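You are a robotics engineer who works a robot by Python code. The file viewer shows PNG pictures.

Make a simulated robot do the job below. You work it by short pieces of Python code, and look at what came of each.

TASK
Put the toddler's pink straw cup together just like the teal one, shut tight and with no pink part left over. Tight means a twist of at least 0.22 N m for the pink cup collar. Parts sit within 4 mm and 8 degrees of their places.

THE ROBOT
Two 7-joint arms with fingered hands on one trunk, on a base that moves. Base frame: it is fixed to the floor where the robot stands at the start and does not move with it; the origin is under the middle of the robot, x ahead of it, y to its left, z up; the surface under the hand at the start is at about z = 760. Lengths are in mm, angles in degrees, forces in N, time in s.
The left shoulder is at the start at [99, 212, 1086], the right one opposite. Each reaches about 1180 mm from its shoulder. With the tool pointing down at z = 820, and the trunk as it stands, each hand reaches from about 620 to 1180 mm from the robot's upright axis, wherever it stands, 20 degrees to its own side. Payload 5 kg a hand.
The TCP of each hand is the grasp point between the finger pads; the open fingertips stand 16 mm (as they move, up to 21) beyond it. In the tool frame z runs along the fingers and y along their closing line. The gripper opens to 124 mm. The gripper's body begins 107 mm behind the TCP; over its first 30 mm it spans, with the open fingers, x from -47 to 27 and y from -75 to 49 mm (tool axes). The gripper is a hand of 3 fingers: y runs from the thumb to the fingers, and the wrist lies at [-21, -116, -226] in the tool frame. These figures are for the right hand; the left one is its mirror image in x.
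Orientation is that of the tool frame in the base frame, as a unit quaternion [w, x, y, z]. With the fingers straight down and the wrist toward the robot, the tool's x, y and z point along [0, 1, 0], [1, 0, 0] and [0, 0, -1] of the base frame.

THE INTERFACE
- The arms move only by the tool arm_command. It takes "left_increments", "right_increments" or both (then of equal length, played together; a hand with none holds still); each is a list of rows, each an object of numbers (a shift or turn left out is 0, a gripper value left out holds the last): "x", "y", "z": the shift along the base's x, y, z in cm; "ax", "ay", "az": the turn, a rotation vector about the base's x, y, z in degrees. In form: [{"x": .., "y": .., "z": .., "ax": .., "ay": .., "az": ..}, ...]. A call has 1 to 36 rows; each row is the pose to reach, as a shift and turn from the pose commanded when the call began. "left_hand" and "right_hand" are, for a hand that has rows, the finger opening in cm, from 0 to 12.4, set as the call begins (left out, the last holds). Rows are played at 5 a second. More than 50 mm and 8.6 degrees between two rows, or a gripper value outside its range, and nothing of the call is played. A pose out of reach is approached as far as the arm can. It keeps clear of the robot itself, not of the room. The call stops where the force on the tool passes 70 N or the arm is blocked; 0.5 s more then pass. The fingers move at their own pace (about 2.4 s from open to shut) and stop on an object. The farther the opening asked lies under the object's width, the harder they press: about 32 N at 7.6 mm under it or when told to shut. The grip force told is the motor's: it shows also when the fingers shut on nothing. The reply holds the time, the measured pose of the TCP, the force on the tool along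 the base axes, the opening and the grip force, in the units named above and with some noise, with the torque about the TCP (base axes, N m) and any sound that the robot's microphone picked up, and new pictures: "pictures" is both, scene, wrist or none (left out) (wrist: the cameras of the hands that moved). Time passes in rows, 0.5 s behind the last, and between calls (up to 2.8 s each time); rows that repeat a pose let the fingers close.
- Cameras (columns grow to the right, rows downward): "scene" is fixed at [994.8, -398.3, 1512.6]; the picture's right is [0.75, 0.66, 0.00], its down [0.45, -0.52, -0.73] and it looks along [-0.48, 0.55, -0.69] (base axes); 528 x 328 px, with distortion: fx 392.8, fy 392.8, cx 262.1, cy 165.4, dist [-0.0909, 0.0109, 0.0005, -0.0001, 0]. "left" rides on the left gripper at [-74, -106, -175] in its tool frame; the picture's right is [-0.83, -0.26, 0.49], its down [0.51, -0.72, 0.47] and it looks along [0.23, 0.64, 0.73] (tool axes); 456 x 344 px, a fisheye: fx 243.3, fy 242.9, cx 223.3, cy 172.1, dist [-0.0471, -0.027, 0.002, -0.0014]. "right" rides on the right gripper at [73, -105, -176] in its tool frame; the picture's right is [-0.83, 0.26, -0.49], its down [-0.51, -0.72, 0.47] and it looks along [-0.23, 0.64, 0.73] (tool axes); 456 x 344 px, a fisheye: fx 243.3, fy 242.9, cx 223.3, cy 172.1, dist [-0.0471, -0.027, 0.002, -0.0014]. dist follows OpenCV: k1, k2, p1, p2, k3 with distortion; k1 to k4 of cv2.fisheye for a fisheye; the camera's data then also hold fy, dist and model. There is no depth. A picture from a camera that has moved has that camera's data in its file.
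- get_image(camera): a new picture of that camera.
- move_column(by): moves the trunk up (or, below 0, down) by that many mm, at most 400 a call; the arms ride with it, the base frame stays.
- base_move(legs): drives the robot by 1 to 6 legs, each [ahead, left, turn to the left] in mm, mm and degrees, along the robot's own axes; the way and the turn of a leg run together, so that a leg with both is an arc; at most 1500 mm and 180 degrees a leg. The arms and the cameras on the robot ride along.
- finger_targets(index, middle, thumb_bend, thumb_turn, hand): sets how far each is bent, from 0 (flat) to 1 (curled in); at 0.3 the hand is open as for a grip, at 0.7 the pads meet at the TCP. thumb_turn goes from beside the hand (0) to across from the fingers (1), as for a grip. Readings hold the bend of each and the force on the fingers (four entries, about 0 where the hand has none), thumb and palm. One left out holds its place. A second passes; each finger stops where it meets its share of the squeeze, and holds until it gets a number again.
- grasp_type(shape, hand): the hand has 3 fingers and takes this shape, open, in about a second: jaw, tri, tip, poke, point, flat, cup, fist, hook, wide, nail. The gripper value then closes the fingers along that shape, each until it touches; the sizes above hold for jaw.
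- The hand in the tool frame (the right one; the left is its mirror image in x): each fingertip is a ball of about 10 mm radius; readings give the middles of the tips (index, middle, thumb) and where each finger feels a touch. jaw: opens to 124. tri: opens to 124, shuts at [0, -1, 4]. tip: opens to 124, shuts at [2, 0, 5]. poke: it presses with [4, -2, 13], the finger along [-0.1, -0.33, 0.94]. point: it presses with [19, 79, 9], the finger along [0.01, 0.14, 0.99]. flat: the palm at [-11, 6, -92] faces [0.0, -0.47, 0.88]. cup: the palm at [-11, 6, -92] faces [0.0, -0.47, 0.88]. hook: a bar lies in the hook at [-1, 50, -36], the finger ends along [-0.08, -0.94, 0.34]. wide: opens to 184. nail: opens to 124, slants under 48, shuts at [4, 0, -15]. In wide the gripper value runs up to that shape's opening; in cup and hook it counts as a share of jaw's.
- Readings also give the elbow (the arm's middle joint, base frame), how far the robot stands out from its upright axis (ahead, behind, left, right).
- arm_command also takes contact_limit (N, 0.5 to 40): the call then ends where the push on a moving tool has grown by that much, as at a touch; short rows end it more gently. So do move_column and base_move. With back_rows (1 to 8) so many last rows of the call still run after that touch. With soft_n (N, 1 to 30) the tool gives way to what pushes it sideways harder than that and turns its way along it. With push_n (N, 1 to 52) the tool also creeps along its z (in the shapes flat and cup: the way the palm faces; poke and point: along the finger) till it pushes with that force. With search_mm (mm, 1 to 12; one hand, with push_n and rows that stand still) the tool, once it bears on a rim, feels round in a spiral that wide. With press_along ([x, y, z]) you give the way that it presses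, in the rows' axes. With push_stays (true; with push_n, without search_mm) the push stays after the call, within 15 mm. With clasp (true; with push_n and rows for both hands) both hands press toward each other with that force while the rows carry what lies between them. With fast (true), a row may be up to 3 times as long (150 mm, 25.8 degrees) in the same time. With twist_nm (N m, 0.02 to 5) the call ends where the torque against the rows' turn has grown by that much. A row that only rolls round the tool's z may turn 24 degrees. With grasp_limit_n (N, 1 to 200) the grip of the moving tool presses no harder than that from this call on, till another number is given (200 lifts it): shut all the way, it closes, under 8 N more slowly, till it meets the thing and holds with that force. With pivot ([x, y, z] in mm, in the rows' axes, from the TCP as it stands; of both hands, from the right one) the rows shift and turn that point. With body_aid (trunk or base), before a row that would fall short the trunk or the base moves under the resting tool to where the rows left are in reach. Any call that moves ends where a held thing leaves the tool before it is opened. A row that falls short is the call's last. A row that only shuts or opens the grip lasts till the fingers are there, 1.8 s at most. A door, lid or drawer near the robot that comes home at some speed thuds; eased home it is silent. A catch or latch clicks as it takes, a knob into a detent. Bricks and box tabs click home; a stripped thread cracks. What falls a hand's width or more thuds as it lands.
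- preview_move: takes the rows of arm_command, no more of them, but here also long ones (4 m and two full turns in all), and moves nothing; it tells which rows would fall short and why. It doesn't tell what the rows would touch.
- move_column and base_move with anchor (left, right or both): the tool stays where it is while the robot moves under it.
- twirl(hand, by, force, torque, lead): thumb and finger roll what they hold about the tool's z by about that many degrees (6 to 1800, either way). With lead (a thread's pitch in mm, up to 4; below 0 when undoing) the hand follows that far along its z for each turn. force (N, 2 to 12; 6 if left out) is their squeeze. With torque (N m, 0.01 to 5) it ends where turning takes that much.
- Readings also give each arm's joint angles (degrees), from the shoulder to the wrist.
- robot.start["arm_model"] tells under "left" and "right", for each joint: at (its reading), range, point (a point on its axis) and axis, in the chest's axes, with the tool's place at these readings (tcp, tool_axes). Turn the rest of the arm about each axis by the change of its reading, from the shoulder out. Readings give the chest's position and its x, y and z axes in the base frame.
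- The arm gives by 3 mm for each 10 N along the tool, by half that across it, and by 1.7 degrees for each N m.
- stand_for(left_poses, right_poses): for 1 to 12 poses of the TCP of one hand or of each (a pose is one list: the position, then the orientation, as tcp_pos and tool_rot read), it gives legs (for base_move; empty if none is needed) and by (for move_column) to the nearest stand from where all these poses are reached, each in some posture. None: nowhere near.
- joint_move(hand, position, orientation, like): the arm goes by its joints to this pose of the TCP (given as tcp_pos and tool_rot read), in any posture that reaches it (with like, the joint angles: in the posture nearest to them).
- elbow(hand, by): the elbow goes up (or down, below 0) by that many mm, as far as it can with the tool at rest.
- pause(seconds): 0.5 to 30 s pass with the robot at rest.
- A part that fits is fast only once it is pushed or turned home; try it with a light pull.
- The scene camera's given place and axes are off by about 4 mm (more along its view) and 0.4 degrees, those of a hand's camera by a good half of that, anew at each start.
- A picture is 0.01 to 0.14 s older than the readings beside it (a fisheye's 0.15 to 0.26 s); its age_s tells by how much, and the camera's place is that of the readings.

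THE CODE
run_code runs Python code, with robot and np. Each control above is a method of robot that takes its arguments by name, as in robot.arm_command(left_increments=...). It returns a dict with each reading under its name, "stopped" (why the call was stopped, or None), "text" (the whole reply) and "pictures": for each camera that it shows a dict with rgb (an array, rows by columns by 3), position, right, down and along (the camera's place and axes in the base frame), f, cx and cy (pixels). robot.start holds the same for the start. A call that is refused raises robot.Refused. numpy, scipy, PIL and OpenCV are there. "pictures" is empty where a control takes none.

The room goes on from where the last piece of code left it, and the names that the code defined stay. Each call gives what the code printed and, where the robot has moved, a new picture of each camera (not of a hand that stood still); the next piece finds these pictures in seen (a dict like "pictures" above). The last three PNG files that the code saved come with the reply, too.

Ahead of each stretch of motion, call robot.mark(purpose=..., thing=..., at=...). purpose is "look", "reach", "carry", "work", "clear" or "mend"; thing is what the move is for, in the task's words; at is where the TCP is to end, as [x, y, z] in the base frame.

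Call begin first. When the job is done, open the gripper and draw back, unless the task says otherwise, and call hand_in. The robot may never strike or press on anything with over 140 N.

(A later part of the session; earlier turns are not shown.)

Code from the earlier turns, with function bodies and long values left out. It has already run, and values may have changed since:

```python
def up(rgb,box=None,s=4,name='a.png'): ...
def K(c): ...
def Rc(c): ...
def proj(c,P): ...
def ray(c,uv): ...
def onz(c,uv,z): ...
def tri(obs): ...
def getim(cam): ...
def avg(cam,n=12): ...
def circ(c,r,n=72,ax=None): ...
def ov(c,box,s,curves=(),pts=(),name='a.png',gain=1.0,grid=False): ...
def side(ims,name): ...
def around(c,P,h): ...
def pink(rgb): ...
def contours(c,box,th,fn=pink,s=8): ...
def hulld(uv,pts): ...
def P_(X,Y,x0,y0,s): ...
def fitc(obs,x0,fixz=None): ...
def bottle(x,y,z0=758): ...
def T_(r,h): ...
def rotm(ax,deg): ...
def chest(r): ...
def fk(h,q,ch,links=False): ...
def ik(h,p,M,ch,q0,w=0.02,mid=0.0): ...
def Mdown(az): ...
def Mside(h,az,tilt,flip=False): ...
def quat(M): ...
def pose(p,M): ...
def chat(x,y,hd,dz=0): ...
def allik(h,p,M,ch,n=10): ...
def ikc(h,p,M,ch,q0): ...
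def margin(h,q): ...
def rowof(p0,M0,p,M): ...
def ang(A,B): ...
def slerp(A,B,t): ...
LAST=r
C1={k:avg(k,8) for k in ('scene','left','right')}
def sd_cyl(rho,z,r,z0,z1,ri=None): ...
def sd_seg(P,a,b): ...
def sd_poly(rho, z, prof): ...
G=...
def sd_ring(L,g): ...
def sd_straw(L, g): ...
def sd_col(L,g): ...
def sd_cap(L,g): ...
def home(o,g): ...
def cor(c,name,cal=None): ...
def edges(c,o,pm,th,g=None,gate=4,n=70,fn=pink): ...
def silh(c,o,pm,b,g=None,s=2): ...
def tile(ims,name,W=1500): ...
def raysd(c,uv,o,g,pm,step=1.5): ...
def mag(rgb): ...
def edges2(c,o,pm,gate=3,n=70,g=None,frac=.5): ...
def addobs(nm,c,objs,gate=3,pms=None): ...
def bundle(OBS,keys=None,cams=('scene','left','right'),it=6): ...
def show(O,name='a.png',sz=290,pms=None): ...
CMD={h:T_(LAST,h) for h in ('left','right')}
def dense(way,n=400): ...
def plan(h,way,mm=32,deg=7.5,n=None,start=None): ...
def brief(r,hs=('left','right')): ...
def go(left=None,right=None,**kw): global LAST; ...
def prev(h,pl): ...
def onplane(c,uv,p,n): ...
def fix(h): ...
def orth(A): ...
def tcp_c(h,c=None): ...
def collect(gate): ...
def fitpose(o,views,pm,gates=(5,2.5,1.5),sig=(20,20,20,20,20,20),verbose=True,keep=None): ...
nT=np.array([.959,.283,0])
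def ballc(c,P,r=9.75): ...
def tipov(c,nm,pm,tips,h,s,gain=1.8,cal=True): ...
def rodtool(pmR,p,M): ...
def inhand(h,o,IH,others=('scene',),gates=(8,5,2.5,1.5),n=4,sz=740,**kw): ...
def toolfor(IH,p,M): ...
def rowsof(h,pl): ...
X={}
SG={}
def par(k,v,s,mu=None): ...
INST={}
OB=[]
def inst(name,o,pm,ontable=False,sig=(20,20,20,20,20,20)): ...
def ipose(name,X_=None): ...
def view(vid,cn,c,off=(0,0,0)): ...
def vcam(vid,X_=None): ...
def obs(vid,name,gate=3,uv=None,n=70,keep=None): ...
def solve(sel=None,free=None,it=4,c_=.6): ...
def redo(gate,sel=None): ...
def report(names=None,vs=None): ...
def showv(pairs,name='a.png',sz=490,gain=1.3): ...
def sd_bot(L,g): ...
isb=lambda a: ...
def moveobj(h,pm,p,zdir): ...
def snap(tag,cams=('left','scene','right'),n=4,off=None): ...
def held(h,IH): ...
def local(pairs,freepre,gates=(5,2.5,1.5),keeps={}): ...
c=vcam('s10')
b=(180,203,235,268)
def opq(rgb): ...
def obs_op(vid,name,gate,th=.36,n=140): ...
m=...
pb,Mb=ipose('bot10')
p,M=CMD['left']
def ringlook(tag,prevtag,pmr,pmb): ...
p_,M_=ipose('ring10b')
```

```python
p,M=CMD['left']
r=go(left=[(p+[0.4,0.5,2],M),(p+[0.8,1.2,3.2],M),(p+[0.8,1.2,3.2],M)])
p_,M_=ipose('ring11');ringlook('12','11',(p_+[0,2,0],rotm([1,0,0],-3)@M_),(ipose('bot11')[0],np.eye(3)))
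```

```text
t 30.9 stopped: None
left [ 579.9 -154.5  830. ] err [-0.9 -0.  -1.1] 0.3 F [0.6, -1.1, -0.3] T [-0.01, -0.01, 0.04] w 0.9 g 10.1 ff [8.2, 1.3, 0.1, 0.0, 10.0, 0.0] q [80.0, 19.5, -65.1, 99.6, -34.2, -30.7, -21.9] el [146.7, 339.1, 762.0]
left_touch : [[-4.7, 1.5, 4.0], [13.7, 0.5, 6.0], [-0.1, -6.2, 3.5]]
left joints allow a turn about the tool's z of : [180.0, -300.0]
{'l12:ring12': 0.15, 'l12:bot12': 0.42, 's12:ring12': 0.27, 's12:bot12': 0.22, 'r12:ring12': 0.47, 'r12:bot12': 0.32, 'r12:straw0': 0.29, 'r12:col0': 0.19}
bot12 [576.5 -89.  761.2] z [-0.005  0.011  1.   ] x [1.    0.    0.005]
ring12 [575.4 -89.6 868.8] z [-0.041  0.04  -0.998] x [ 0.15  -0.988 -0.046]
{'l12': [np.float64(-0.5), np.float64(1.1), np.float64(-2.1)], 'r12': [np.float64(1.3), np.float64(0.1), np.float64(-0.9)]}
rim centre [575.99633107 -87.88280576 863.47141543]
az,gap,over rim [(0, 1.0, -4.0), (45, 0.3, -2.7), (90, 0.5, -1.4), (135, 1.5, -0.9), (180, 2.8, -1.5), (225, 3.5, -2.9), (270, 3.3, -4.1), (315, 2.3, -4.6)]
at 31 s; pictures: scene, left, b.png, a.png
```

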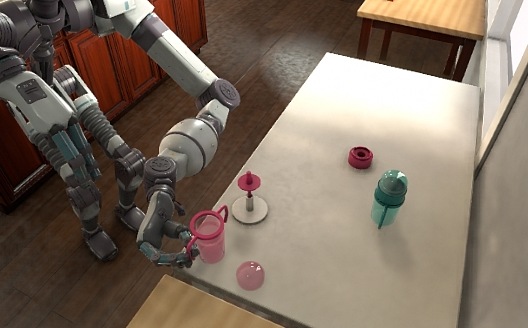

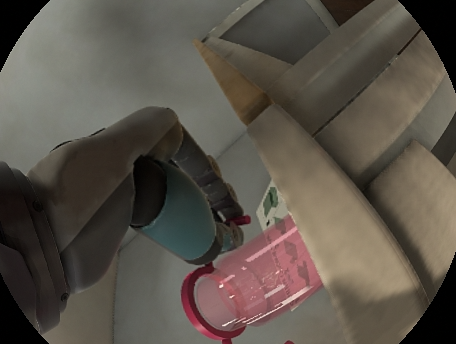

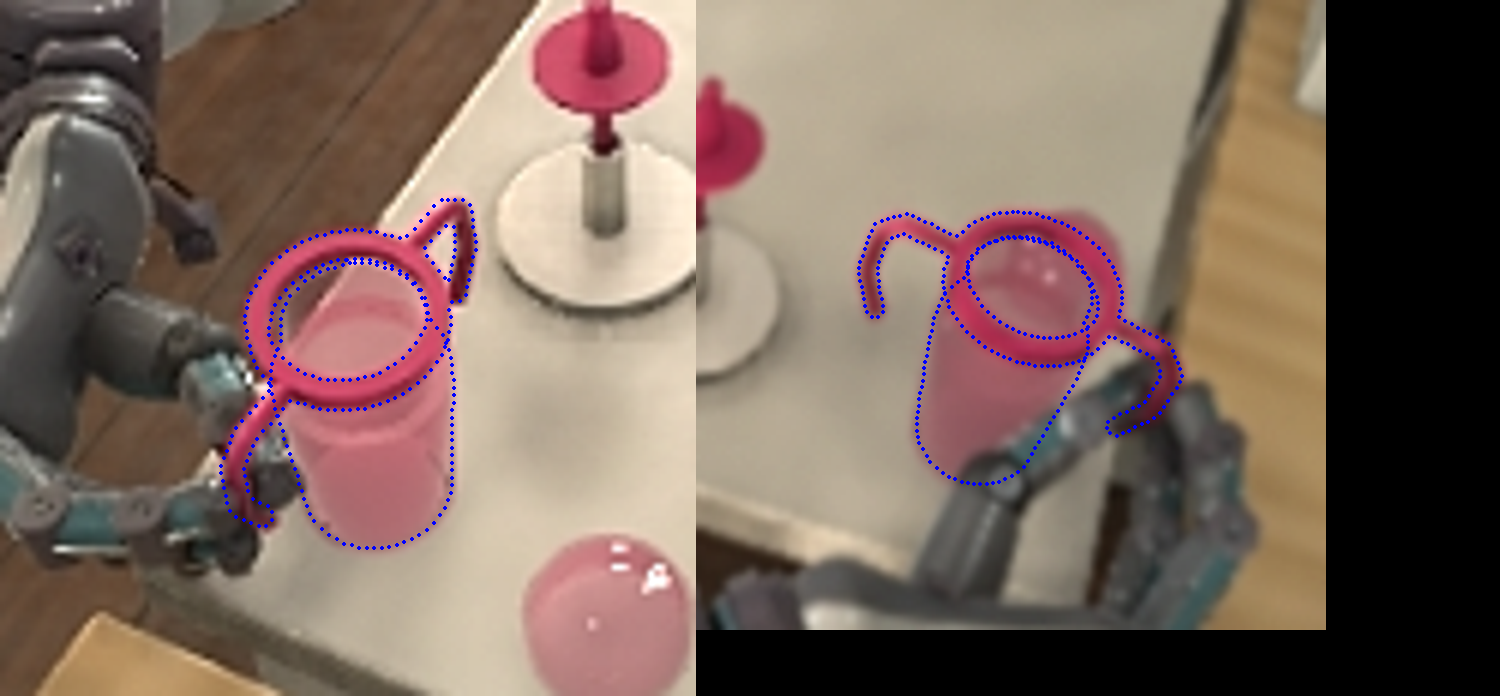

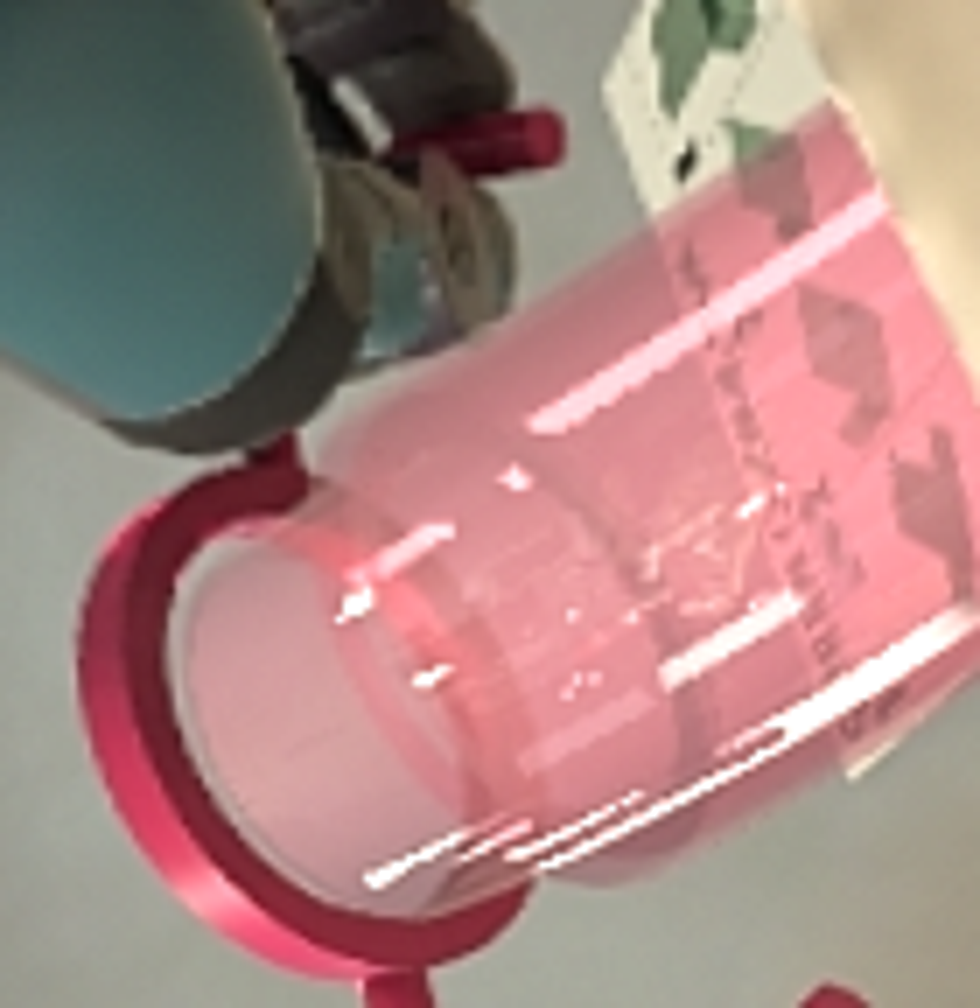

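```python
p,M=CMD['left']
r=go(left=[(p+[0.3,-0.2,1.5],M),(p+[0.5,-0.4,2.4],M),(p+[0.5,-0.4,2.4],M)])
p_,M_=ipose('ring12');ringlook('13','12',(p_+[0,0.5,1],rotm([1,0,0],-1.5)@M_),(ipose('bot11')[0],np.eye(3)))
```

```text
t 31.6 stopped: None
left [ 581.5 -154.5  834.1] err [0.2 0.4 0.6] 0.3 F [0.0, 0.3, -0.2] T [-0.02, -0.01, 0.0] w 0.1 g 10.0 ff [8.4, 1.2, 0.1, 0.0, 9.9, 0.0] q [80.4, 19.7, -65.2, 99.8, -33.6, -30.8, -22.1] el [147.6, 342.4, 767.4]
left_touch : [[-6.1, 1.4, 3.9], [13.6, 1.4, 6.5], [-0.5, -5.1, 4.1]]
left joints allow a turn about the tool's z of : [180.0, -300.0]
{'l13:ring13': 0.16, 'l13:bot13': 0.39, 's13:ring13': 0.27, 's13:bot13': 0.24, 'r13:ring13': 0.38, 'r13:bot13': 0.33, 'r13:straw0': 0.24, 'r13:col0': 0.14}
bot13 [576.3 -88.7 761.1] z [0.025 0.011 1.   ] x [ 1.    -0.    -0.025]
ring13 [577.7 -87.7 869. ] z [-0.038  0.009 -0.999] x [ 0.126 -0.992 -0.014]
{'l13': [np.float64(-0.8), np.float64(1.3), np.float64(-0.8)], 'r13': [np.float64(0.9), np.float64(-0.2), np.float64(-0.7)]}
rim centre [578.83441711 -87.56652422 863.29998327]
az,gap,over rim [(0, 0.5, -2.8), (45, 0.9, -2.3), (90, 1.9, -1.9), (135, 2.9, -1.8), (180, 3.3, -2.1), (225, 2.9, -2.6), (270, 2.0, -3.0), (315, 1.0, -3.1)]
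at 32 s; pictures: scene, left, b.png, a.png
```

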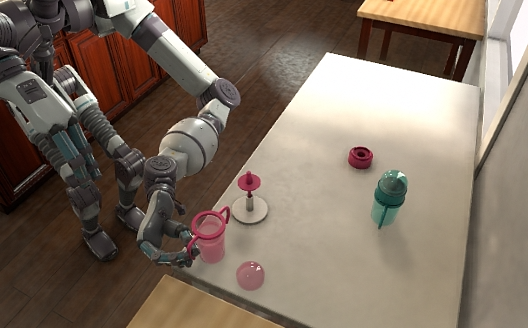

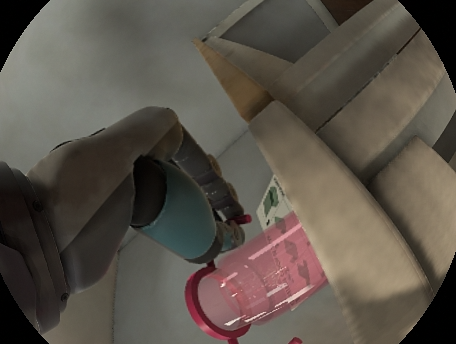

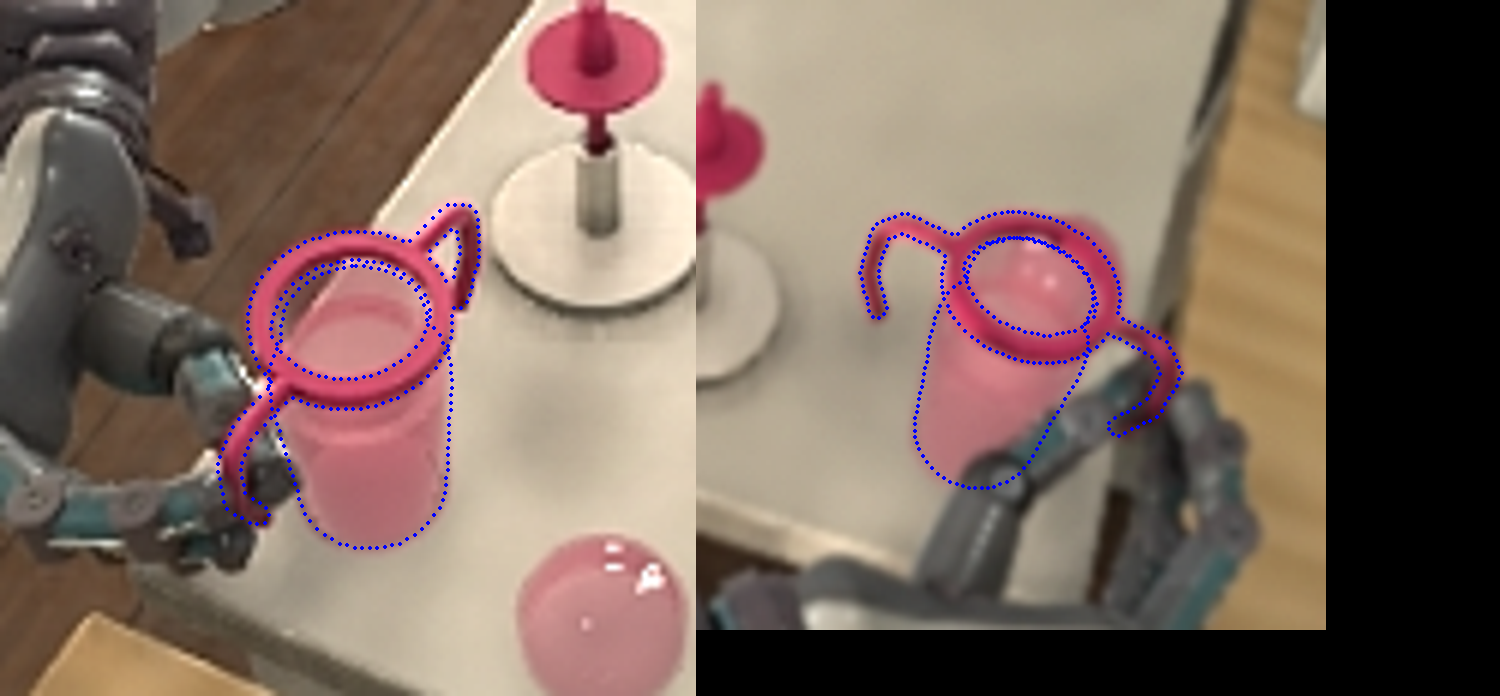

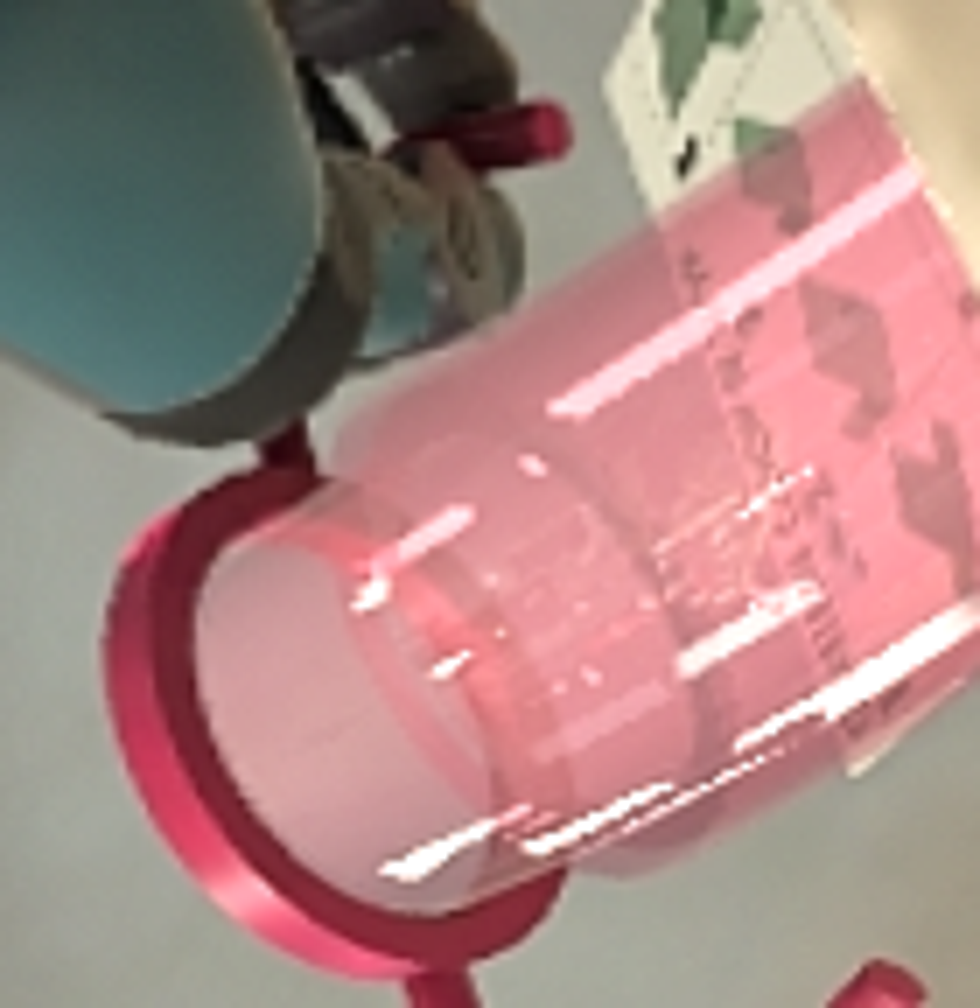

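```python
p,M=CMD['left']
robot.mark(purpose='carry',thing='pink handle ring',at=(p+[-1.5,-1.5,-22]).round().tolist())
r=go(left=plan('left',[(p+[-1,-1,-4],M),(p+[-1.5,-1.5,-11],M)],mm=3))
p_,M_=ipose('ring13');ringlook('14','13',(p_+[-1.5,-1.5,-11],M_),(ipose('bot11')[0],np.eye(3)))
```

```text
t 33.1 stopped: None
left [ 577.7 -155.1  822.9] err [-2.1  1.3  0.4] 0.3 F [1.0, 0.7, 0.5] T [-0.03, -0.02, 0.02] w 0.5 g 10.2 ff [8.3, 1.6, 0.0, 0.0, 10.0, 0.1] q [79.0, 19.3, -64.7, 99.3, -35.3, -30.1, -21.7] el [143.6, 338.2, 758.0]
left_touch : [[-5.9, 1.9, 4.2], [13.8, 0.8, 6.2], [-0.9, -4.6, 2.8]]
left joints allow a turn about the tool's z of : [180.0, -20.0]
{'l14:ring14': 0.16, 'l14:bot14': 0.38, 's14:ring14': 0.37, 's14:bot14': 0.26, 'r14:ring14': 0.44, 'r14:bot14': 0.45, 'r14:straw0': 0.18, 'r14:col0': 0.14}
bot14 [577.3 -90.9 761.1] z [0.028 0.006 1.   ] x [ 1.    -0.    -0.028]
ring14 [576.8 -89.  860.6] z [-0.045  0.015 -0.999] x [ 0.124 -0.992 -0.02 ]
{'l14': [np.float64(1.7), np.float64(1.0), np.float64(0.4)], 'r14': [np.float64(0.8), np.float64(-0.6), np.float64(-0.6)]}
rim centre [580.11058758 -90.26776406 863.27020653]
az,gap,over rim [(0, -1.5, -11.3), (45, 0.7, -10.8), (90, 3.5, -10.3), (135, 5.4, -10.1), (180, 5.4, -10.4), (225, 3.5, -10.9), (270, 0.7, -11.4), (315, -1.5, -11.6)]
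at 33 s; pictures: scene, left, b.png, a.png
```

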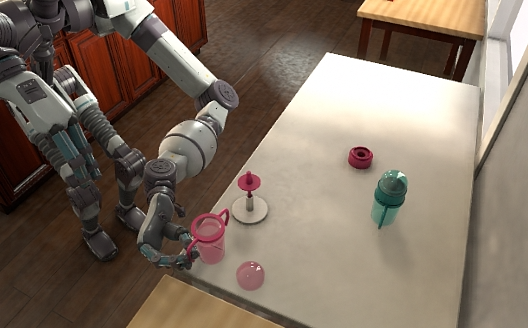

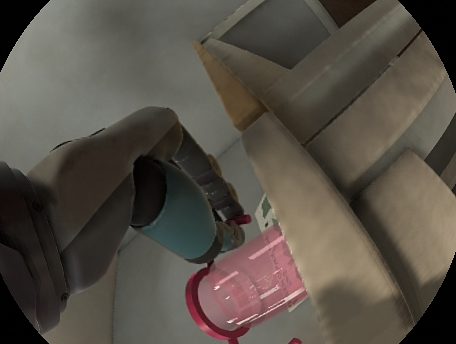

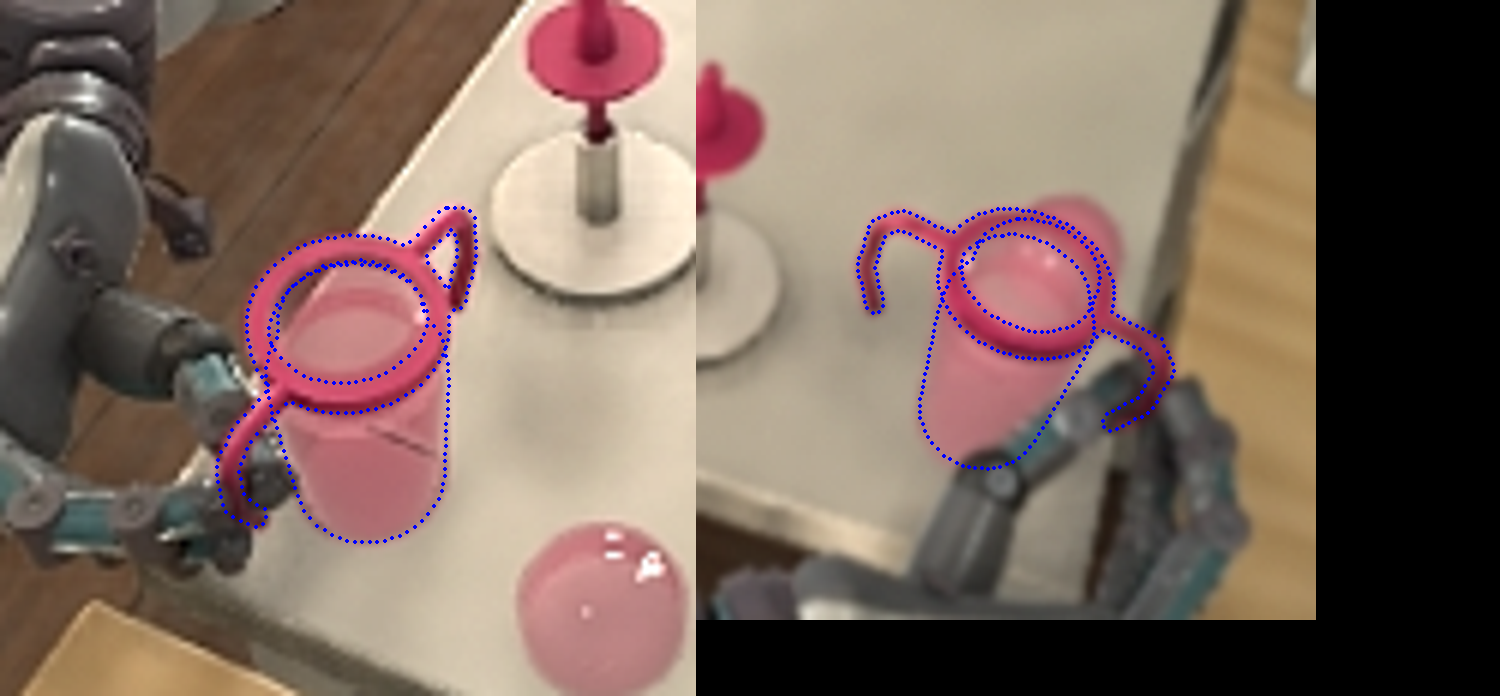

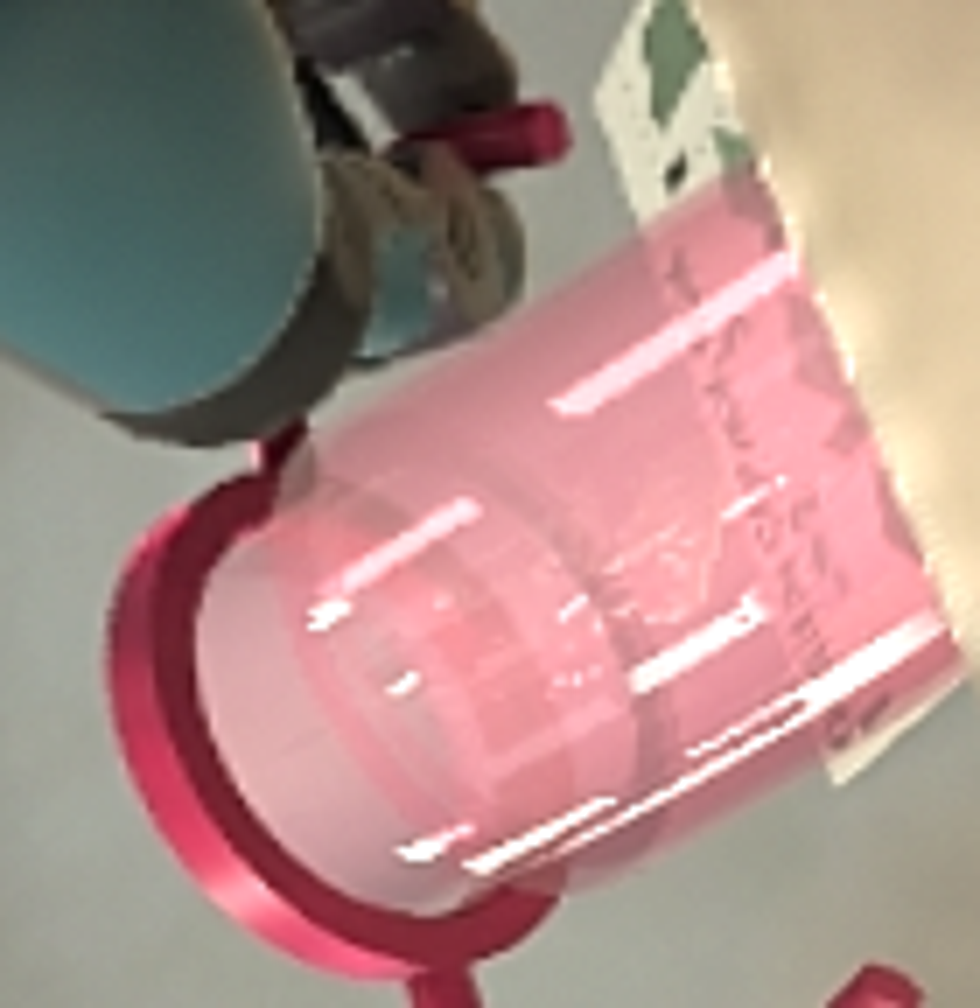

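```python
p,M=CMD['left']
r=go(left=plan('left',[(p+[0,-0.3,-13.5],M)],mm=4))
p_,M_=ipose('ring14');ringlook('15','14',(p_+[0,0,-13],M_),(ipose('bot11')[0],np.eye(3)))
print('wood corner',tri([(vcam('s1'),(165,274)),(vcam('r0'),(109,310)),(vcam('r1'),(167,193))]),'white corner',tri([(vcam('s1'),(172,266.5)),(vcam('r0'),(98,306)),(vcam('r1'),(155,188))]))
up(C1['right']['rgb'],(130,160,200,220),12,'c.png')
```

```text
t 34.8 stopped: None
left [ 577.9 -155.9  809.6] err [-1.9  0.8  0.6] 0.3 F [0.5, -0.5, -0.4] T [0.01, -0.02, -0.02] w 0.5 g 9.6 ff [8.4, 1.5, 0.0, 0.0, 10.0, 0.0] q [77.7, 18.8, -64.3, 98.1, -37.6, -29.0, -20.5] el [135.2, 336.7, 749.5]
left_touch : [[-6.0, 1.5, 4.4], [13.5, 0.8, 6.4], [-1.4, -4.7, 2.0]]
left joints allow a turn about the tool's z of : [180.0, -20.0]
{'l15:ring15': 0.22, 'l15:bot15': 0.16, 's15:ring15': 0.3, 's15:bot15': 0.39, 'r15:ring15': 0.36, 'r15:bot15': 0.46, 'r15:straw0': 0.22, 'r15:col0': 0.16}
bot15 [576.7 -89.1 761.2] z [-0.002 -0.004  1.   ] x [ 1.    -0.     0.002]
ring15 [576.1 -89.4 845.5] z [-0.056  0.003 -0.998] x [ 0.134 -0.991 -0.01 ]
{'l15': [np.float64(-1.7), np.float64(1.6), np.float64(-0.7)], 'r15': [np.float64(1.0), np.float64(0.2), np.float64(-1.0)]}
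rim centre [576.42725947 -89.55982718 863.44105736]
az,gap,over rim [(0, 1.1, -27.6), (45, 1.4, -27.2), (90, 2.0, -26.0), (135, 2.5, -24.9), (180, 2.7, -24.4), (225, 2.4, -24.9), (270, 1.9, -26.0), (315, 1.3, -27.1)]
wood corner (array([ 532. , -193.9,  749. ]), [3.7, 0.9, 4.5]) white corner (array([ 528.4, -170. ,  747.6]), [2.7, 2.5, 1.3])
at 35 s; pictures: scene, left, b.png, a.png, c.png
```

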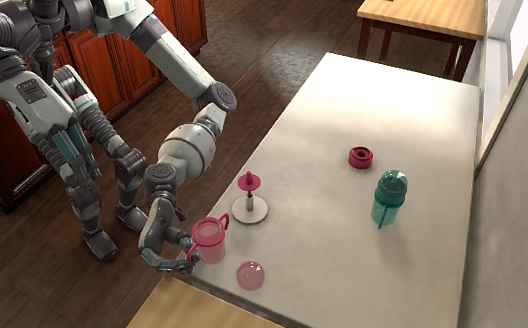

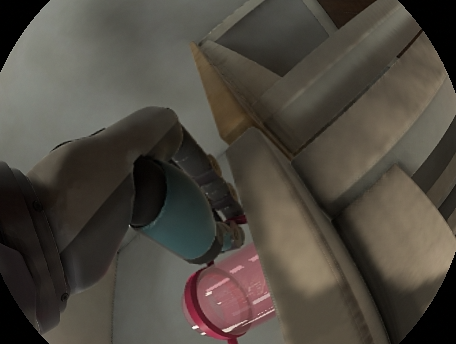

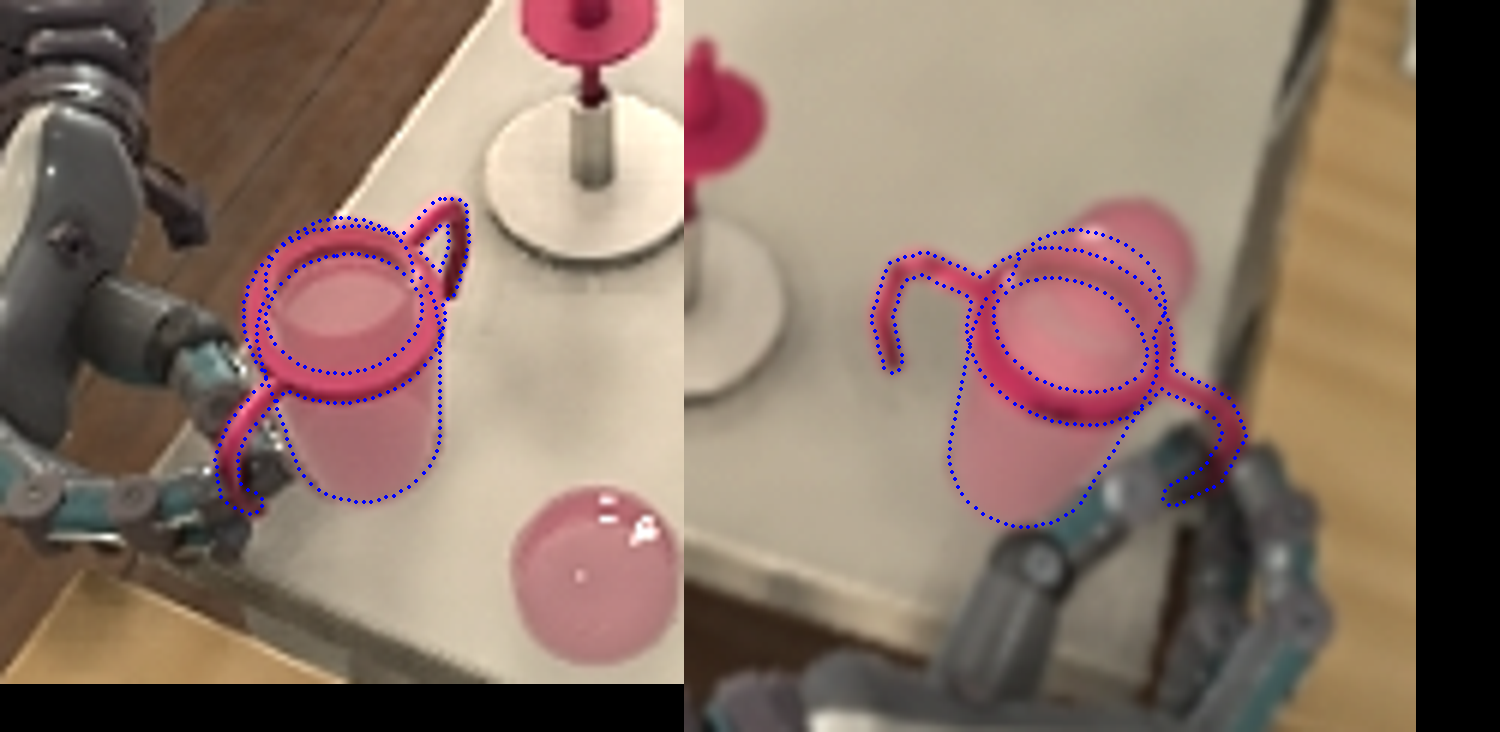

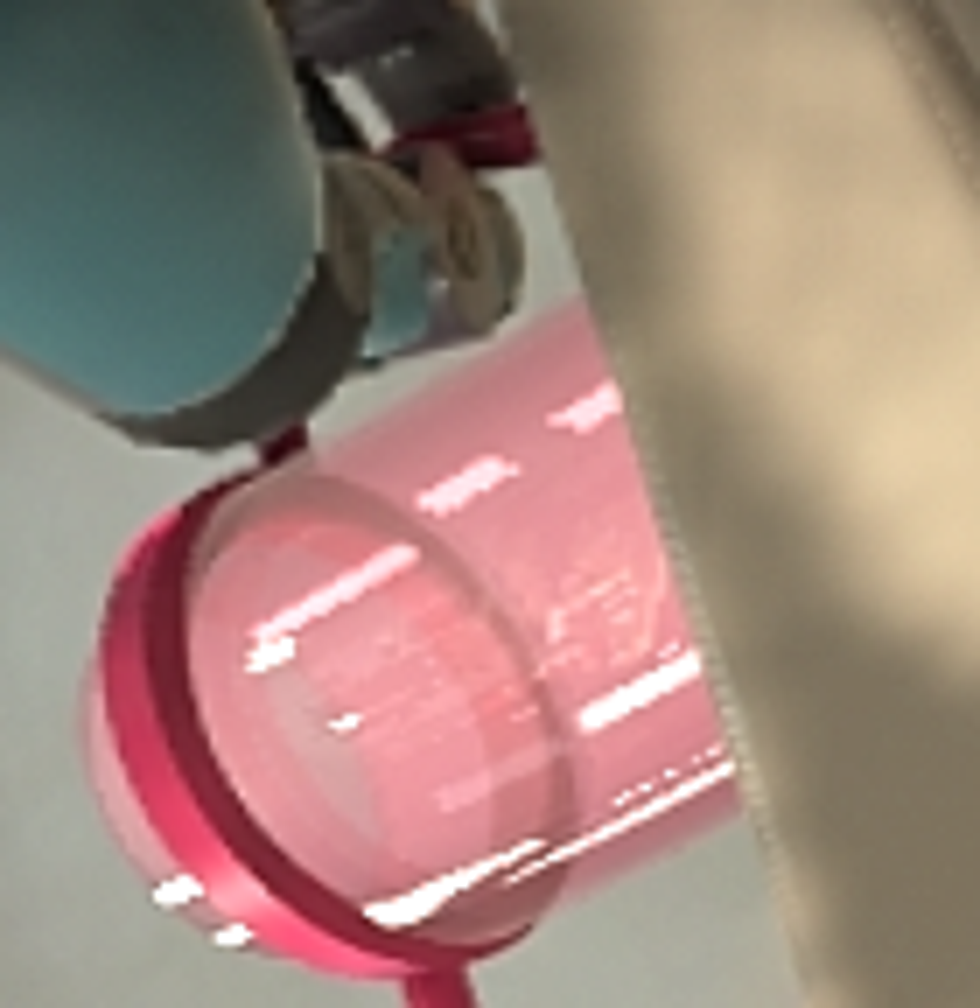

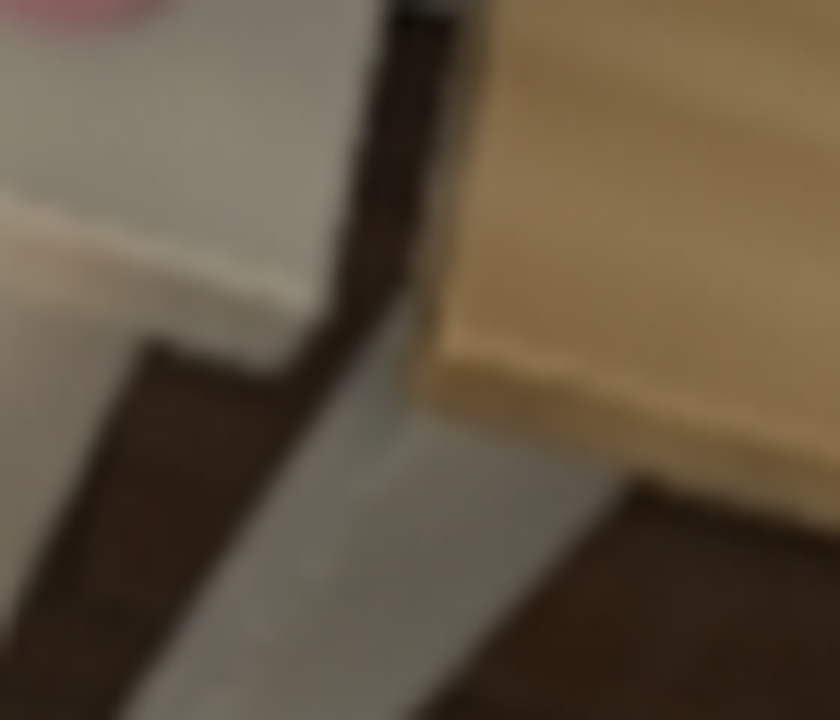

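```python
p,M=CMD['left'];hz=M[:,2]*[1,1,0];hz/=np.linalg.norm(hz);hy=M[:,1]*[1,1,0];hy/=np.linalg.norm(hy)
a=p+3*hy;e=a-62*hz+6*hy+[0,0,6]
robot.mark(purpose='clear',thing='pink handle ring',at=e.round().tolist())
r=go(left=[(p+1.5*hy,M),(a,M),(a,M)]+plan('left',[(a-18*hz,M),(e,M)],mm=14,start=(a,M)),left_hand=1.8)
p_,M_=ipose('ring15');ringlook('16','15',(p_,M_),(ipose('bot15')[0],np.eye(3)))
```

```text
t 37.1 stopped: None
left [ 517.5 -165.7  815.2] err [-0.6  1.7  0.2] 0.3 F [-0.1, 0.1, -0.1] T [-0.04, -0.03, 0.0] w 16.6 g 0.1 ff [0.0, 0.1, 0.0, 0.1, 0.0, 0.0] q [75.1, 19.9, -66.3, 106.1, -37.2, -35.2, -23.8] el [118.3, 344.5, 735.0]
left joints allow a turn about the tool's z of : [170.0, -20.0]
{'l16:ring16': 0.22, 'l16:bot16': 0.14, 's16:ring16': 0.24, 's16:bot16': 0.22, 'r16:ring16': 0.4, 'r16:bot16': 0.52, 'r16:straw0': 0.2, 'r16:col0': 0.16}
bot16 [576.3 -90.3 761.4] z [ 0.029 -0.011  1.   ] x [ 1.     0.    -0.029]
ring16 [576.3 -91.2 842.4] z [-0.028  0.002 -1.   ] x [ 0.093 -0.996 -0.004]
{'l16': [np.float64(2.4), np.float64(2.2), np.float64(-1.6)], 'r16': [np.float64(1.7), np.float64(0.2), np.float64(-0.8)]}
rim centre [579.27879878 -91.4215538  863.63508847]
az,gap,over rim [(0, -0.4, -29.4), (45, 0.3, -29.6), (90, 2.0, -29.7), (135, 3.6, -29.7), (180, 4.2, -29.5), (225, 3.6, -29.3), (270, 2.1, -29.2), (315, 0.4, -29.3)]
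at 37 s; pictures: scene, left, b.png, a.png
```

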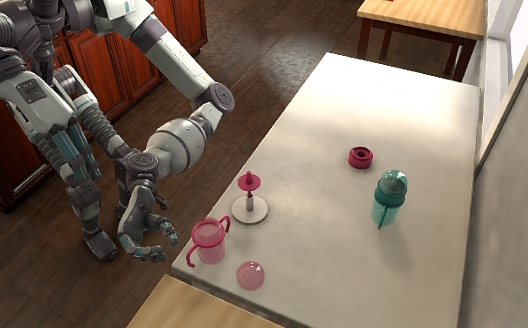

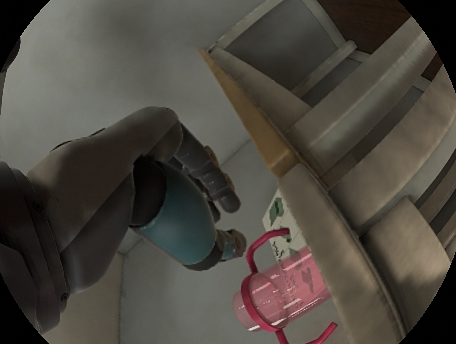

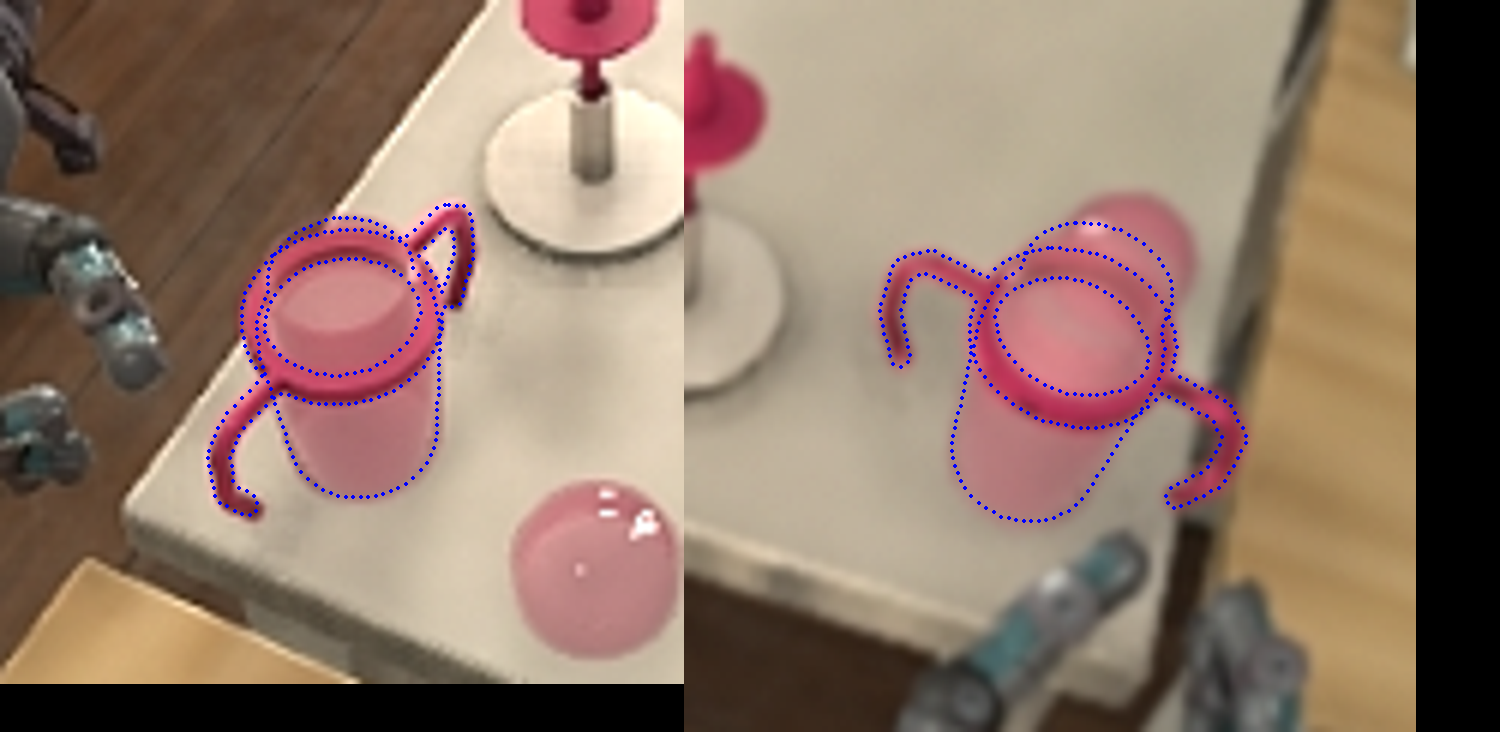

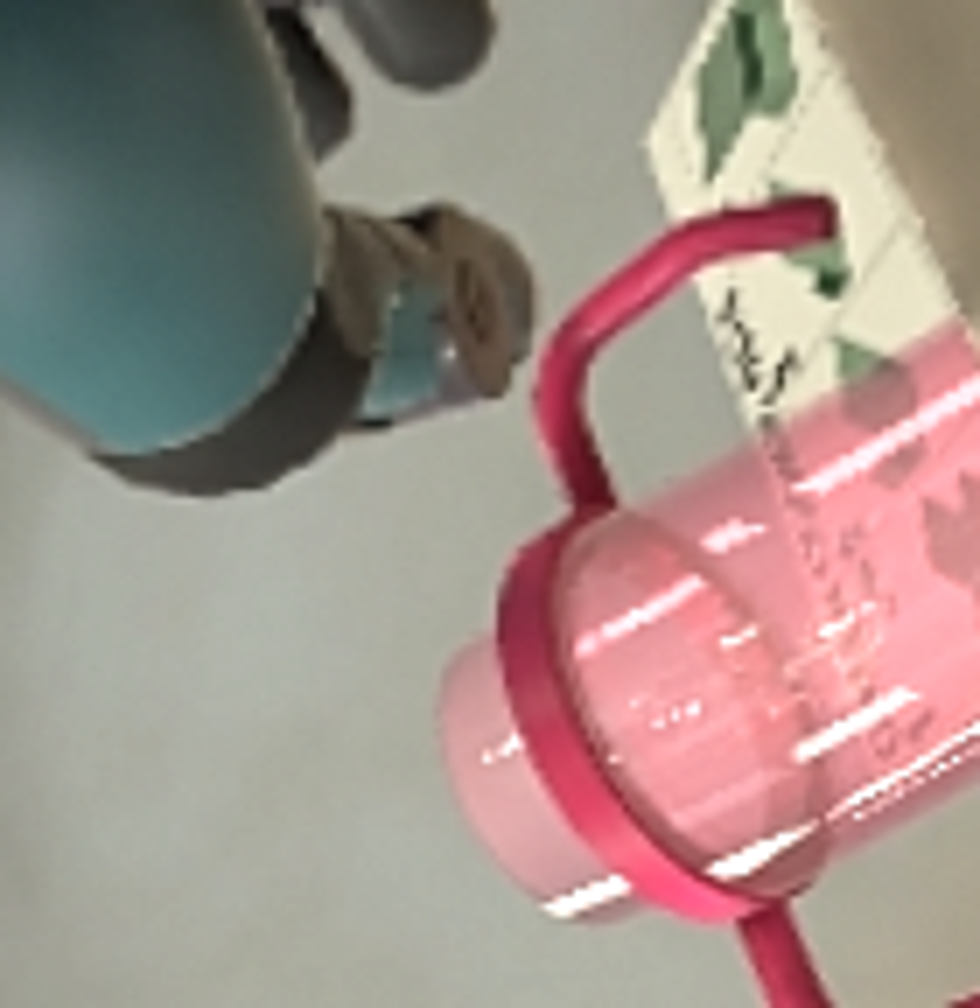

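```python
BOT=np.array([576.3,-90.7,760.7]);STR=ipose('straw0');print(STR[0],STR[1][:,2])
def balls(h,p,M,w):
    a=w/2+10;B=[(8,a,5,10),(-16,a,5,10),(0,-a,3,11),(12,a*.8+18,-18,12),(-20,a*.8+18,-18,12),(18,a*.55+36,-48,12),(-25,a*.55+36,-48,12),(18,36,-98,14),(-25,36,-98,14),
       (0,-a*.8-14,-23,13),(0,-a*.5-35,-55,15),(0,-55,-95,21),(-10,10,-120,37),(-10,-40,-135,37),(-15,-75,-175,45),(-21,-116,-226,62),(73,-105,-180,20),(45,-95,-175,12)]
    B=np.array(B,float)
    if h=='left':B[:,0]*=-1
    return np.c_[B[:,:3]@M.T+p,B[:,3]]
OBST=dict(bot=(576,-91,36,864),hA=(570,-26,5,843),hB=(582,-156,5,843),straw=(553.6,61,27,861),spout=(553,62,10,895),cap=(682,-77,30,798),col=(663,398,33,794),teal=(813,258,70,910))
def clear(B,skip=()):
    out={}
    for k,(x,y,r,z) in OBST.items():
        if k not in skip: out[k]=(np.hypot(np.maximum(np.hypot(B[:,0]-x,B[:,1]-y)-r,0),np.maximum(B[:,2]-z,0))-B[:,3]).min()
    out['table']=(np.hypot(np.maximum(463-B[:,:3]@nT,0),np.maximum(B[:,2]-760.7,0))-B[:,3]).min();return out
def check(pls,ws,skip=()):
    n=max(len(p) for p in pls.values());best={}
    for i in range(n):
        Bs={h:balls(h,*(pls[h][min(i,len(pls[h])-1)] if h in pls else CMD[h]),ws[h]) for h in('left','right')}
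        d={h[0]+':'+k:v for h in pls for k,v in clear(Bs[h],skip).items()}
        A,B=Bs['left'],Bs['right'];d['hands']=(np.linalg.norm(A[:,None,:3]-B[None,:,:3],axis=2)-A[:,None,3]-B[None,:,3]).min()
        for k,v in d.items():
            if v<best.get(k,(1e9,))[0]:best[k]=(round(float(v)),i)
    print({k:v for k,v in best.items() if v[0]<70})
CMD['right']=(np.array([371.8,-229.2,1026.7]),T_(LAST,'right')[1])
Ms=Mdown(25);Mc=CMD['left'][1]
pS=np.array([553.,62.,940.])
plL=plan('left',[((492,-150,865),slerp(Mc,Ms,.12)),((495,-70,935),slerp(Mc,Ms,.42)),((530,30,965),slerp(Mc,Ms,.8)),(pS,Ms)],mm=34,deg=7.8)
Mh=Mside('right',80,12);pHold=BOT+[0,0,36.5]
preH=pHold-105*Mh[:,2]
Mr=CMD['right'][1]
plR=[CMD['right']]*7+plan('right',[((470,-265,935),slerp(Mr,Mh,.5)),((540,-240,850),slerp(Mr,Mh,.92)),(preH,Mh)],mm=32,deg=7.5)
print(len(plL),len(plR),preH);check(dict(left=plL,right=plR),dict(left=45,right=100))
print(robot.preview_move(left_increments=rowsof('left',plL+[plL[-1]]*(len(plR)-len(plL))),right_increments=rowsof('right',plR+[plR[-1]]*(len(plL)-len(plR))))['text'])
q=np.array(LAST['right_joint angles']);ch=chest(LAST)
for p,M in plR[7::3]+[(pHold,Mh)]:
    q,e=ikc('right',p,M,ch,q);print(q.round(0),round(e,1),fk('right',q,ch,True)[2][3].round(0))
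check(dict(right=plan('right',[(pHold,Mh)],start=(preH,Mh),mm=10)),dict(left=45,right=100))
```

```text
[553.64157397  61.19137987 859.39269008] [-0.02654823  0.03019054  0.99919153]
21 21 [ 558.46537742 -191.84517078  819.03072754]
{'l:bot': (28, 0), 'l:hB': (56, 0), 'l:straw': (64, 20), 'l:spout': (36, 20), 'l:table': (48, 0), 'r:bot': (67, 20), 'r:hB': (39, 20), 'r:table': (31, 20), 'hands': (48, 6)}
every row is in reach
left fingertips at the last pose, as now bent (base frame): [[574.0, 63.0, 935.0], [563.0, 84.0, 935.0], [534.0, 55.0, 936.0]]
right fingertips at the last pose, as now bent (base frame): [[630.0, -199.0, 827.0], [630.0, -204.0, 803.0], [489.0, -178.0, 819.0]]
[ 109.   59.  -47.  127. -112.   98. -122.] 0.0 [  81. -609. 1033.]
[  97.   68.  -44.  121. -108.   72. -122.] 0.0 [  10. -645. 1011.]
[  84.   70.  -42.  113. -100.   47. -123.] 0.0 [ -24. -653.  982.]
[  71.   63.  -36.  104.  -86.   29. -133.] 0.1 [ -24. -629.  911.]
[  63.   50.  -30.   98.  -80.   24. -142.] 0.1 [  -7. -567.  816.]
[  66.   40.  -35.   97. -102.   22. -126.] 0.1 [  35. -500.  771.]
{'r:bot': (13, 12), 'r:hA': (57, 12), 'r:hB': (15, 12), 'r:cap': (10, 12), 'r:table': (9, 12), 'hands': (-31, 12)}
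at 37 s; pictures: scene
```

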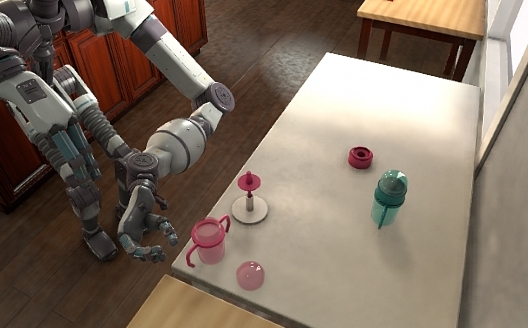

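```python
robot.mark(purpose='reach',thing='pink straw (left hand) and pink cup body (right hand)',at=[553,62,882])
r=go(left=plL,right=plR,left_hand=4.5,right_hand=9.0,grasp_limit_n=8)
snap('17',n=6)
inst('ring17','ring',(np.array([576.3,-91.2,842.4]),rotm([0,0,1],-84.7)@rotm([1,0,0],180)),sig=(3,3,1,.5,.5,3));inst('bot17','bot',(BOT,np.eye(3)),True)
def hide(vid,h,w,pad=2):
    B=balls(h,*CMD[h],w);c=vcam(vid)
    def k(uv):
        d=ray(c,uv);v=B[:,:3]-c['position'];t=d@v.T;dist=np.sqrt(np.maximum((v*v).sum(1)-t*t,0))
        return ~((dist<B[:,3]+pad)&(t>40)&(np.linalg.norm(v,axis=1)>70)).any(1)
    return k
for gt in(8,4,2):
    for v in('l17','s17','r17'):
        obs_op(v,'ring17',gt,th={'l':.33,'s':.3,'r':.28}[v[0]]);SG[f'd:{v}:ring17']=.6
        for n in('bot17','straw0','cap0'): obs(v,n,gt)
    m=solve(lambda a:a[0][1:]=='17',lambda k:k.startswith(('ring17','bot17','l17','r17','d:')),c_=gt/3,it=3)
print(m);report(['bot17','ring17'],['l17','r17'])
showv([('l17',['straw0']),('s17',['straw0']),('r17',['bot17','ring17']),('r17',['straw0'])],sz=700)
```

```text
t 41.8 stopped: None
left [552.3  63.6 940.7] err [-0.7  1.6  0.7] 0.4 F [0.3, 0.5, 0.0] T [-0.01, 0.0, 0.02] w 42.3 g 0.0 ff [0.0, 0.1, 0.0, 0.1, 0.0, 0.0] q [84.7, -15.1, -8.0, 98.9, -29.6, -115.5, 19.1] el [185.6, 84.6, 807.0]
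right [ 560.2 -191.1  819.5] err [1.7 0.7 0.5] 0.1 F [0.3, 0.2, -0.6] T [-0.05, 0.01, 0.0] w 91.9 g 0.0 ff [0.0, 0.1, 0.0, 0.0, 0.0, 0.0] q [59.0, 41.9, -19.9, 97.4, -89.1, 31.9, -140.3] el [-8.6, -519.2, 764.3]
left joints allow a turn about the tool's z of : [230.0, -20.0]
right joints allow a turn about the tool's z of : [360.0, -10.0]
{'l17:ring17': 0.21, 'l17:bot17': 0.35, 'l17:straw0': 0.19, 'l17:cap0': 0.19, 's17:ring17': 0.25, 's17:bot17': 0.24, 's17:straw0': 0.14, 's17:cap0': 0.11, 'r17:ring17': 0.41, 'r17:bot17': 0.27, 'r17:straw0': 0.36, 'r17:cap0': 0.14}
bot17 [577.3 -90.  760.7] z [0. 0. 1.] x [1. 0. 0.]
ring17 [576.8 -91.4 842.3] z [ 0.003 -0.003 -1.   ] x [ 0.101 -0.995  0.004]
{'l17': [np.float64(-0.7), np.float64(1.5), np.float64(-0.3)], 'r17': [np.float64(0.5), np.float64(-3.8), np.float64(2.4)]}
at 42 s; pictures: scene, right, left, a.png
```

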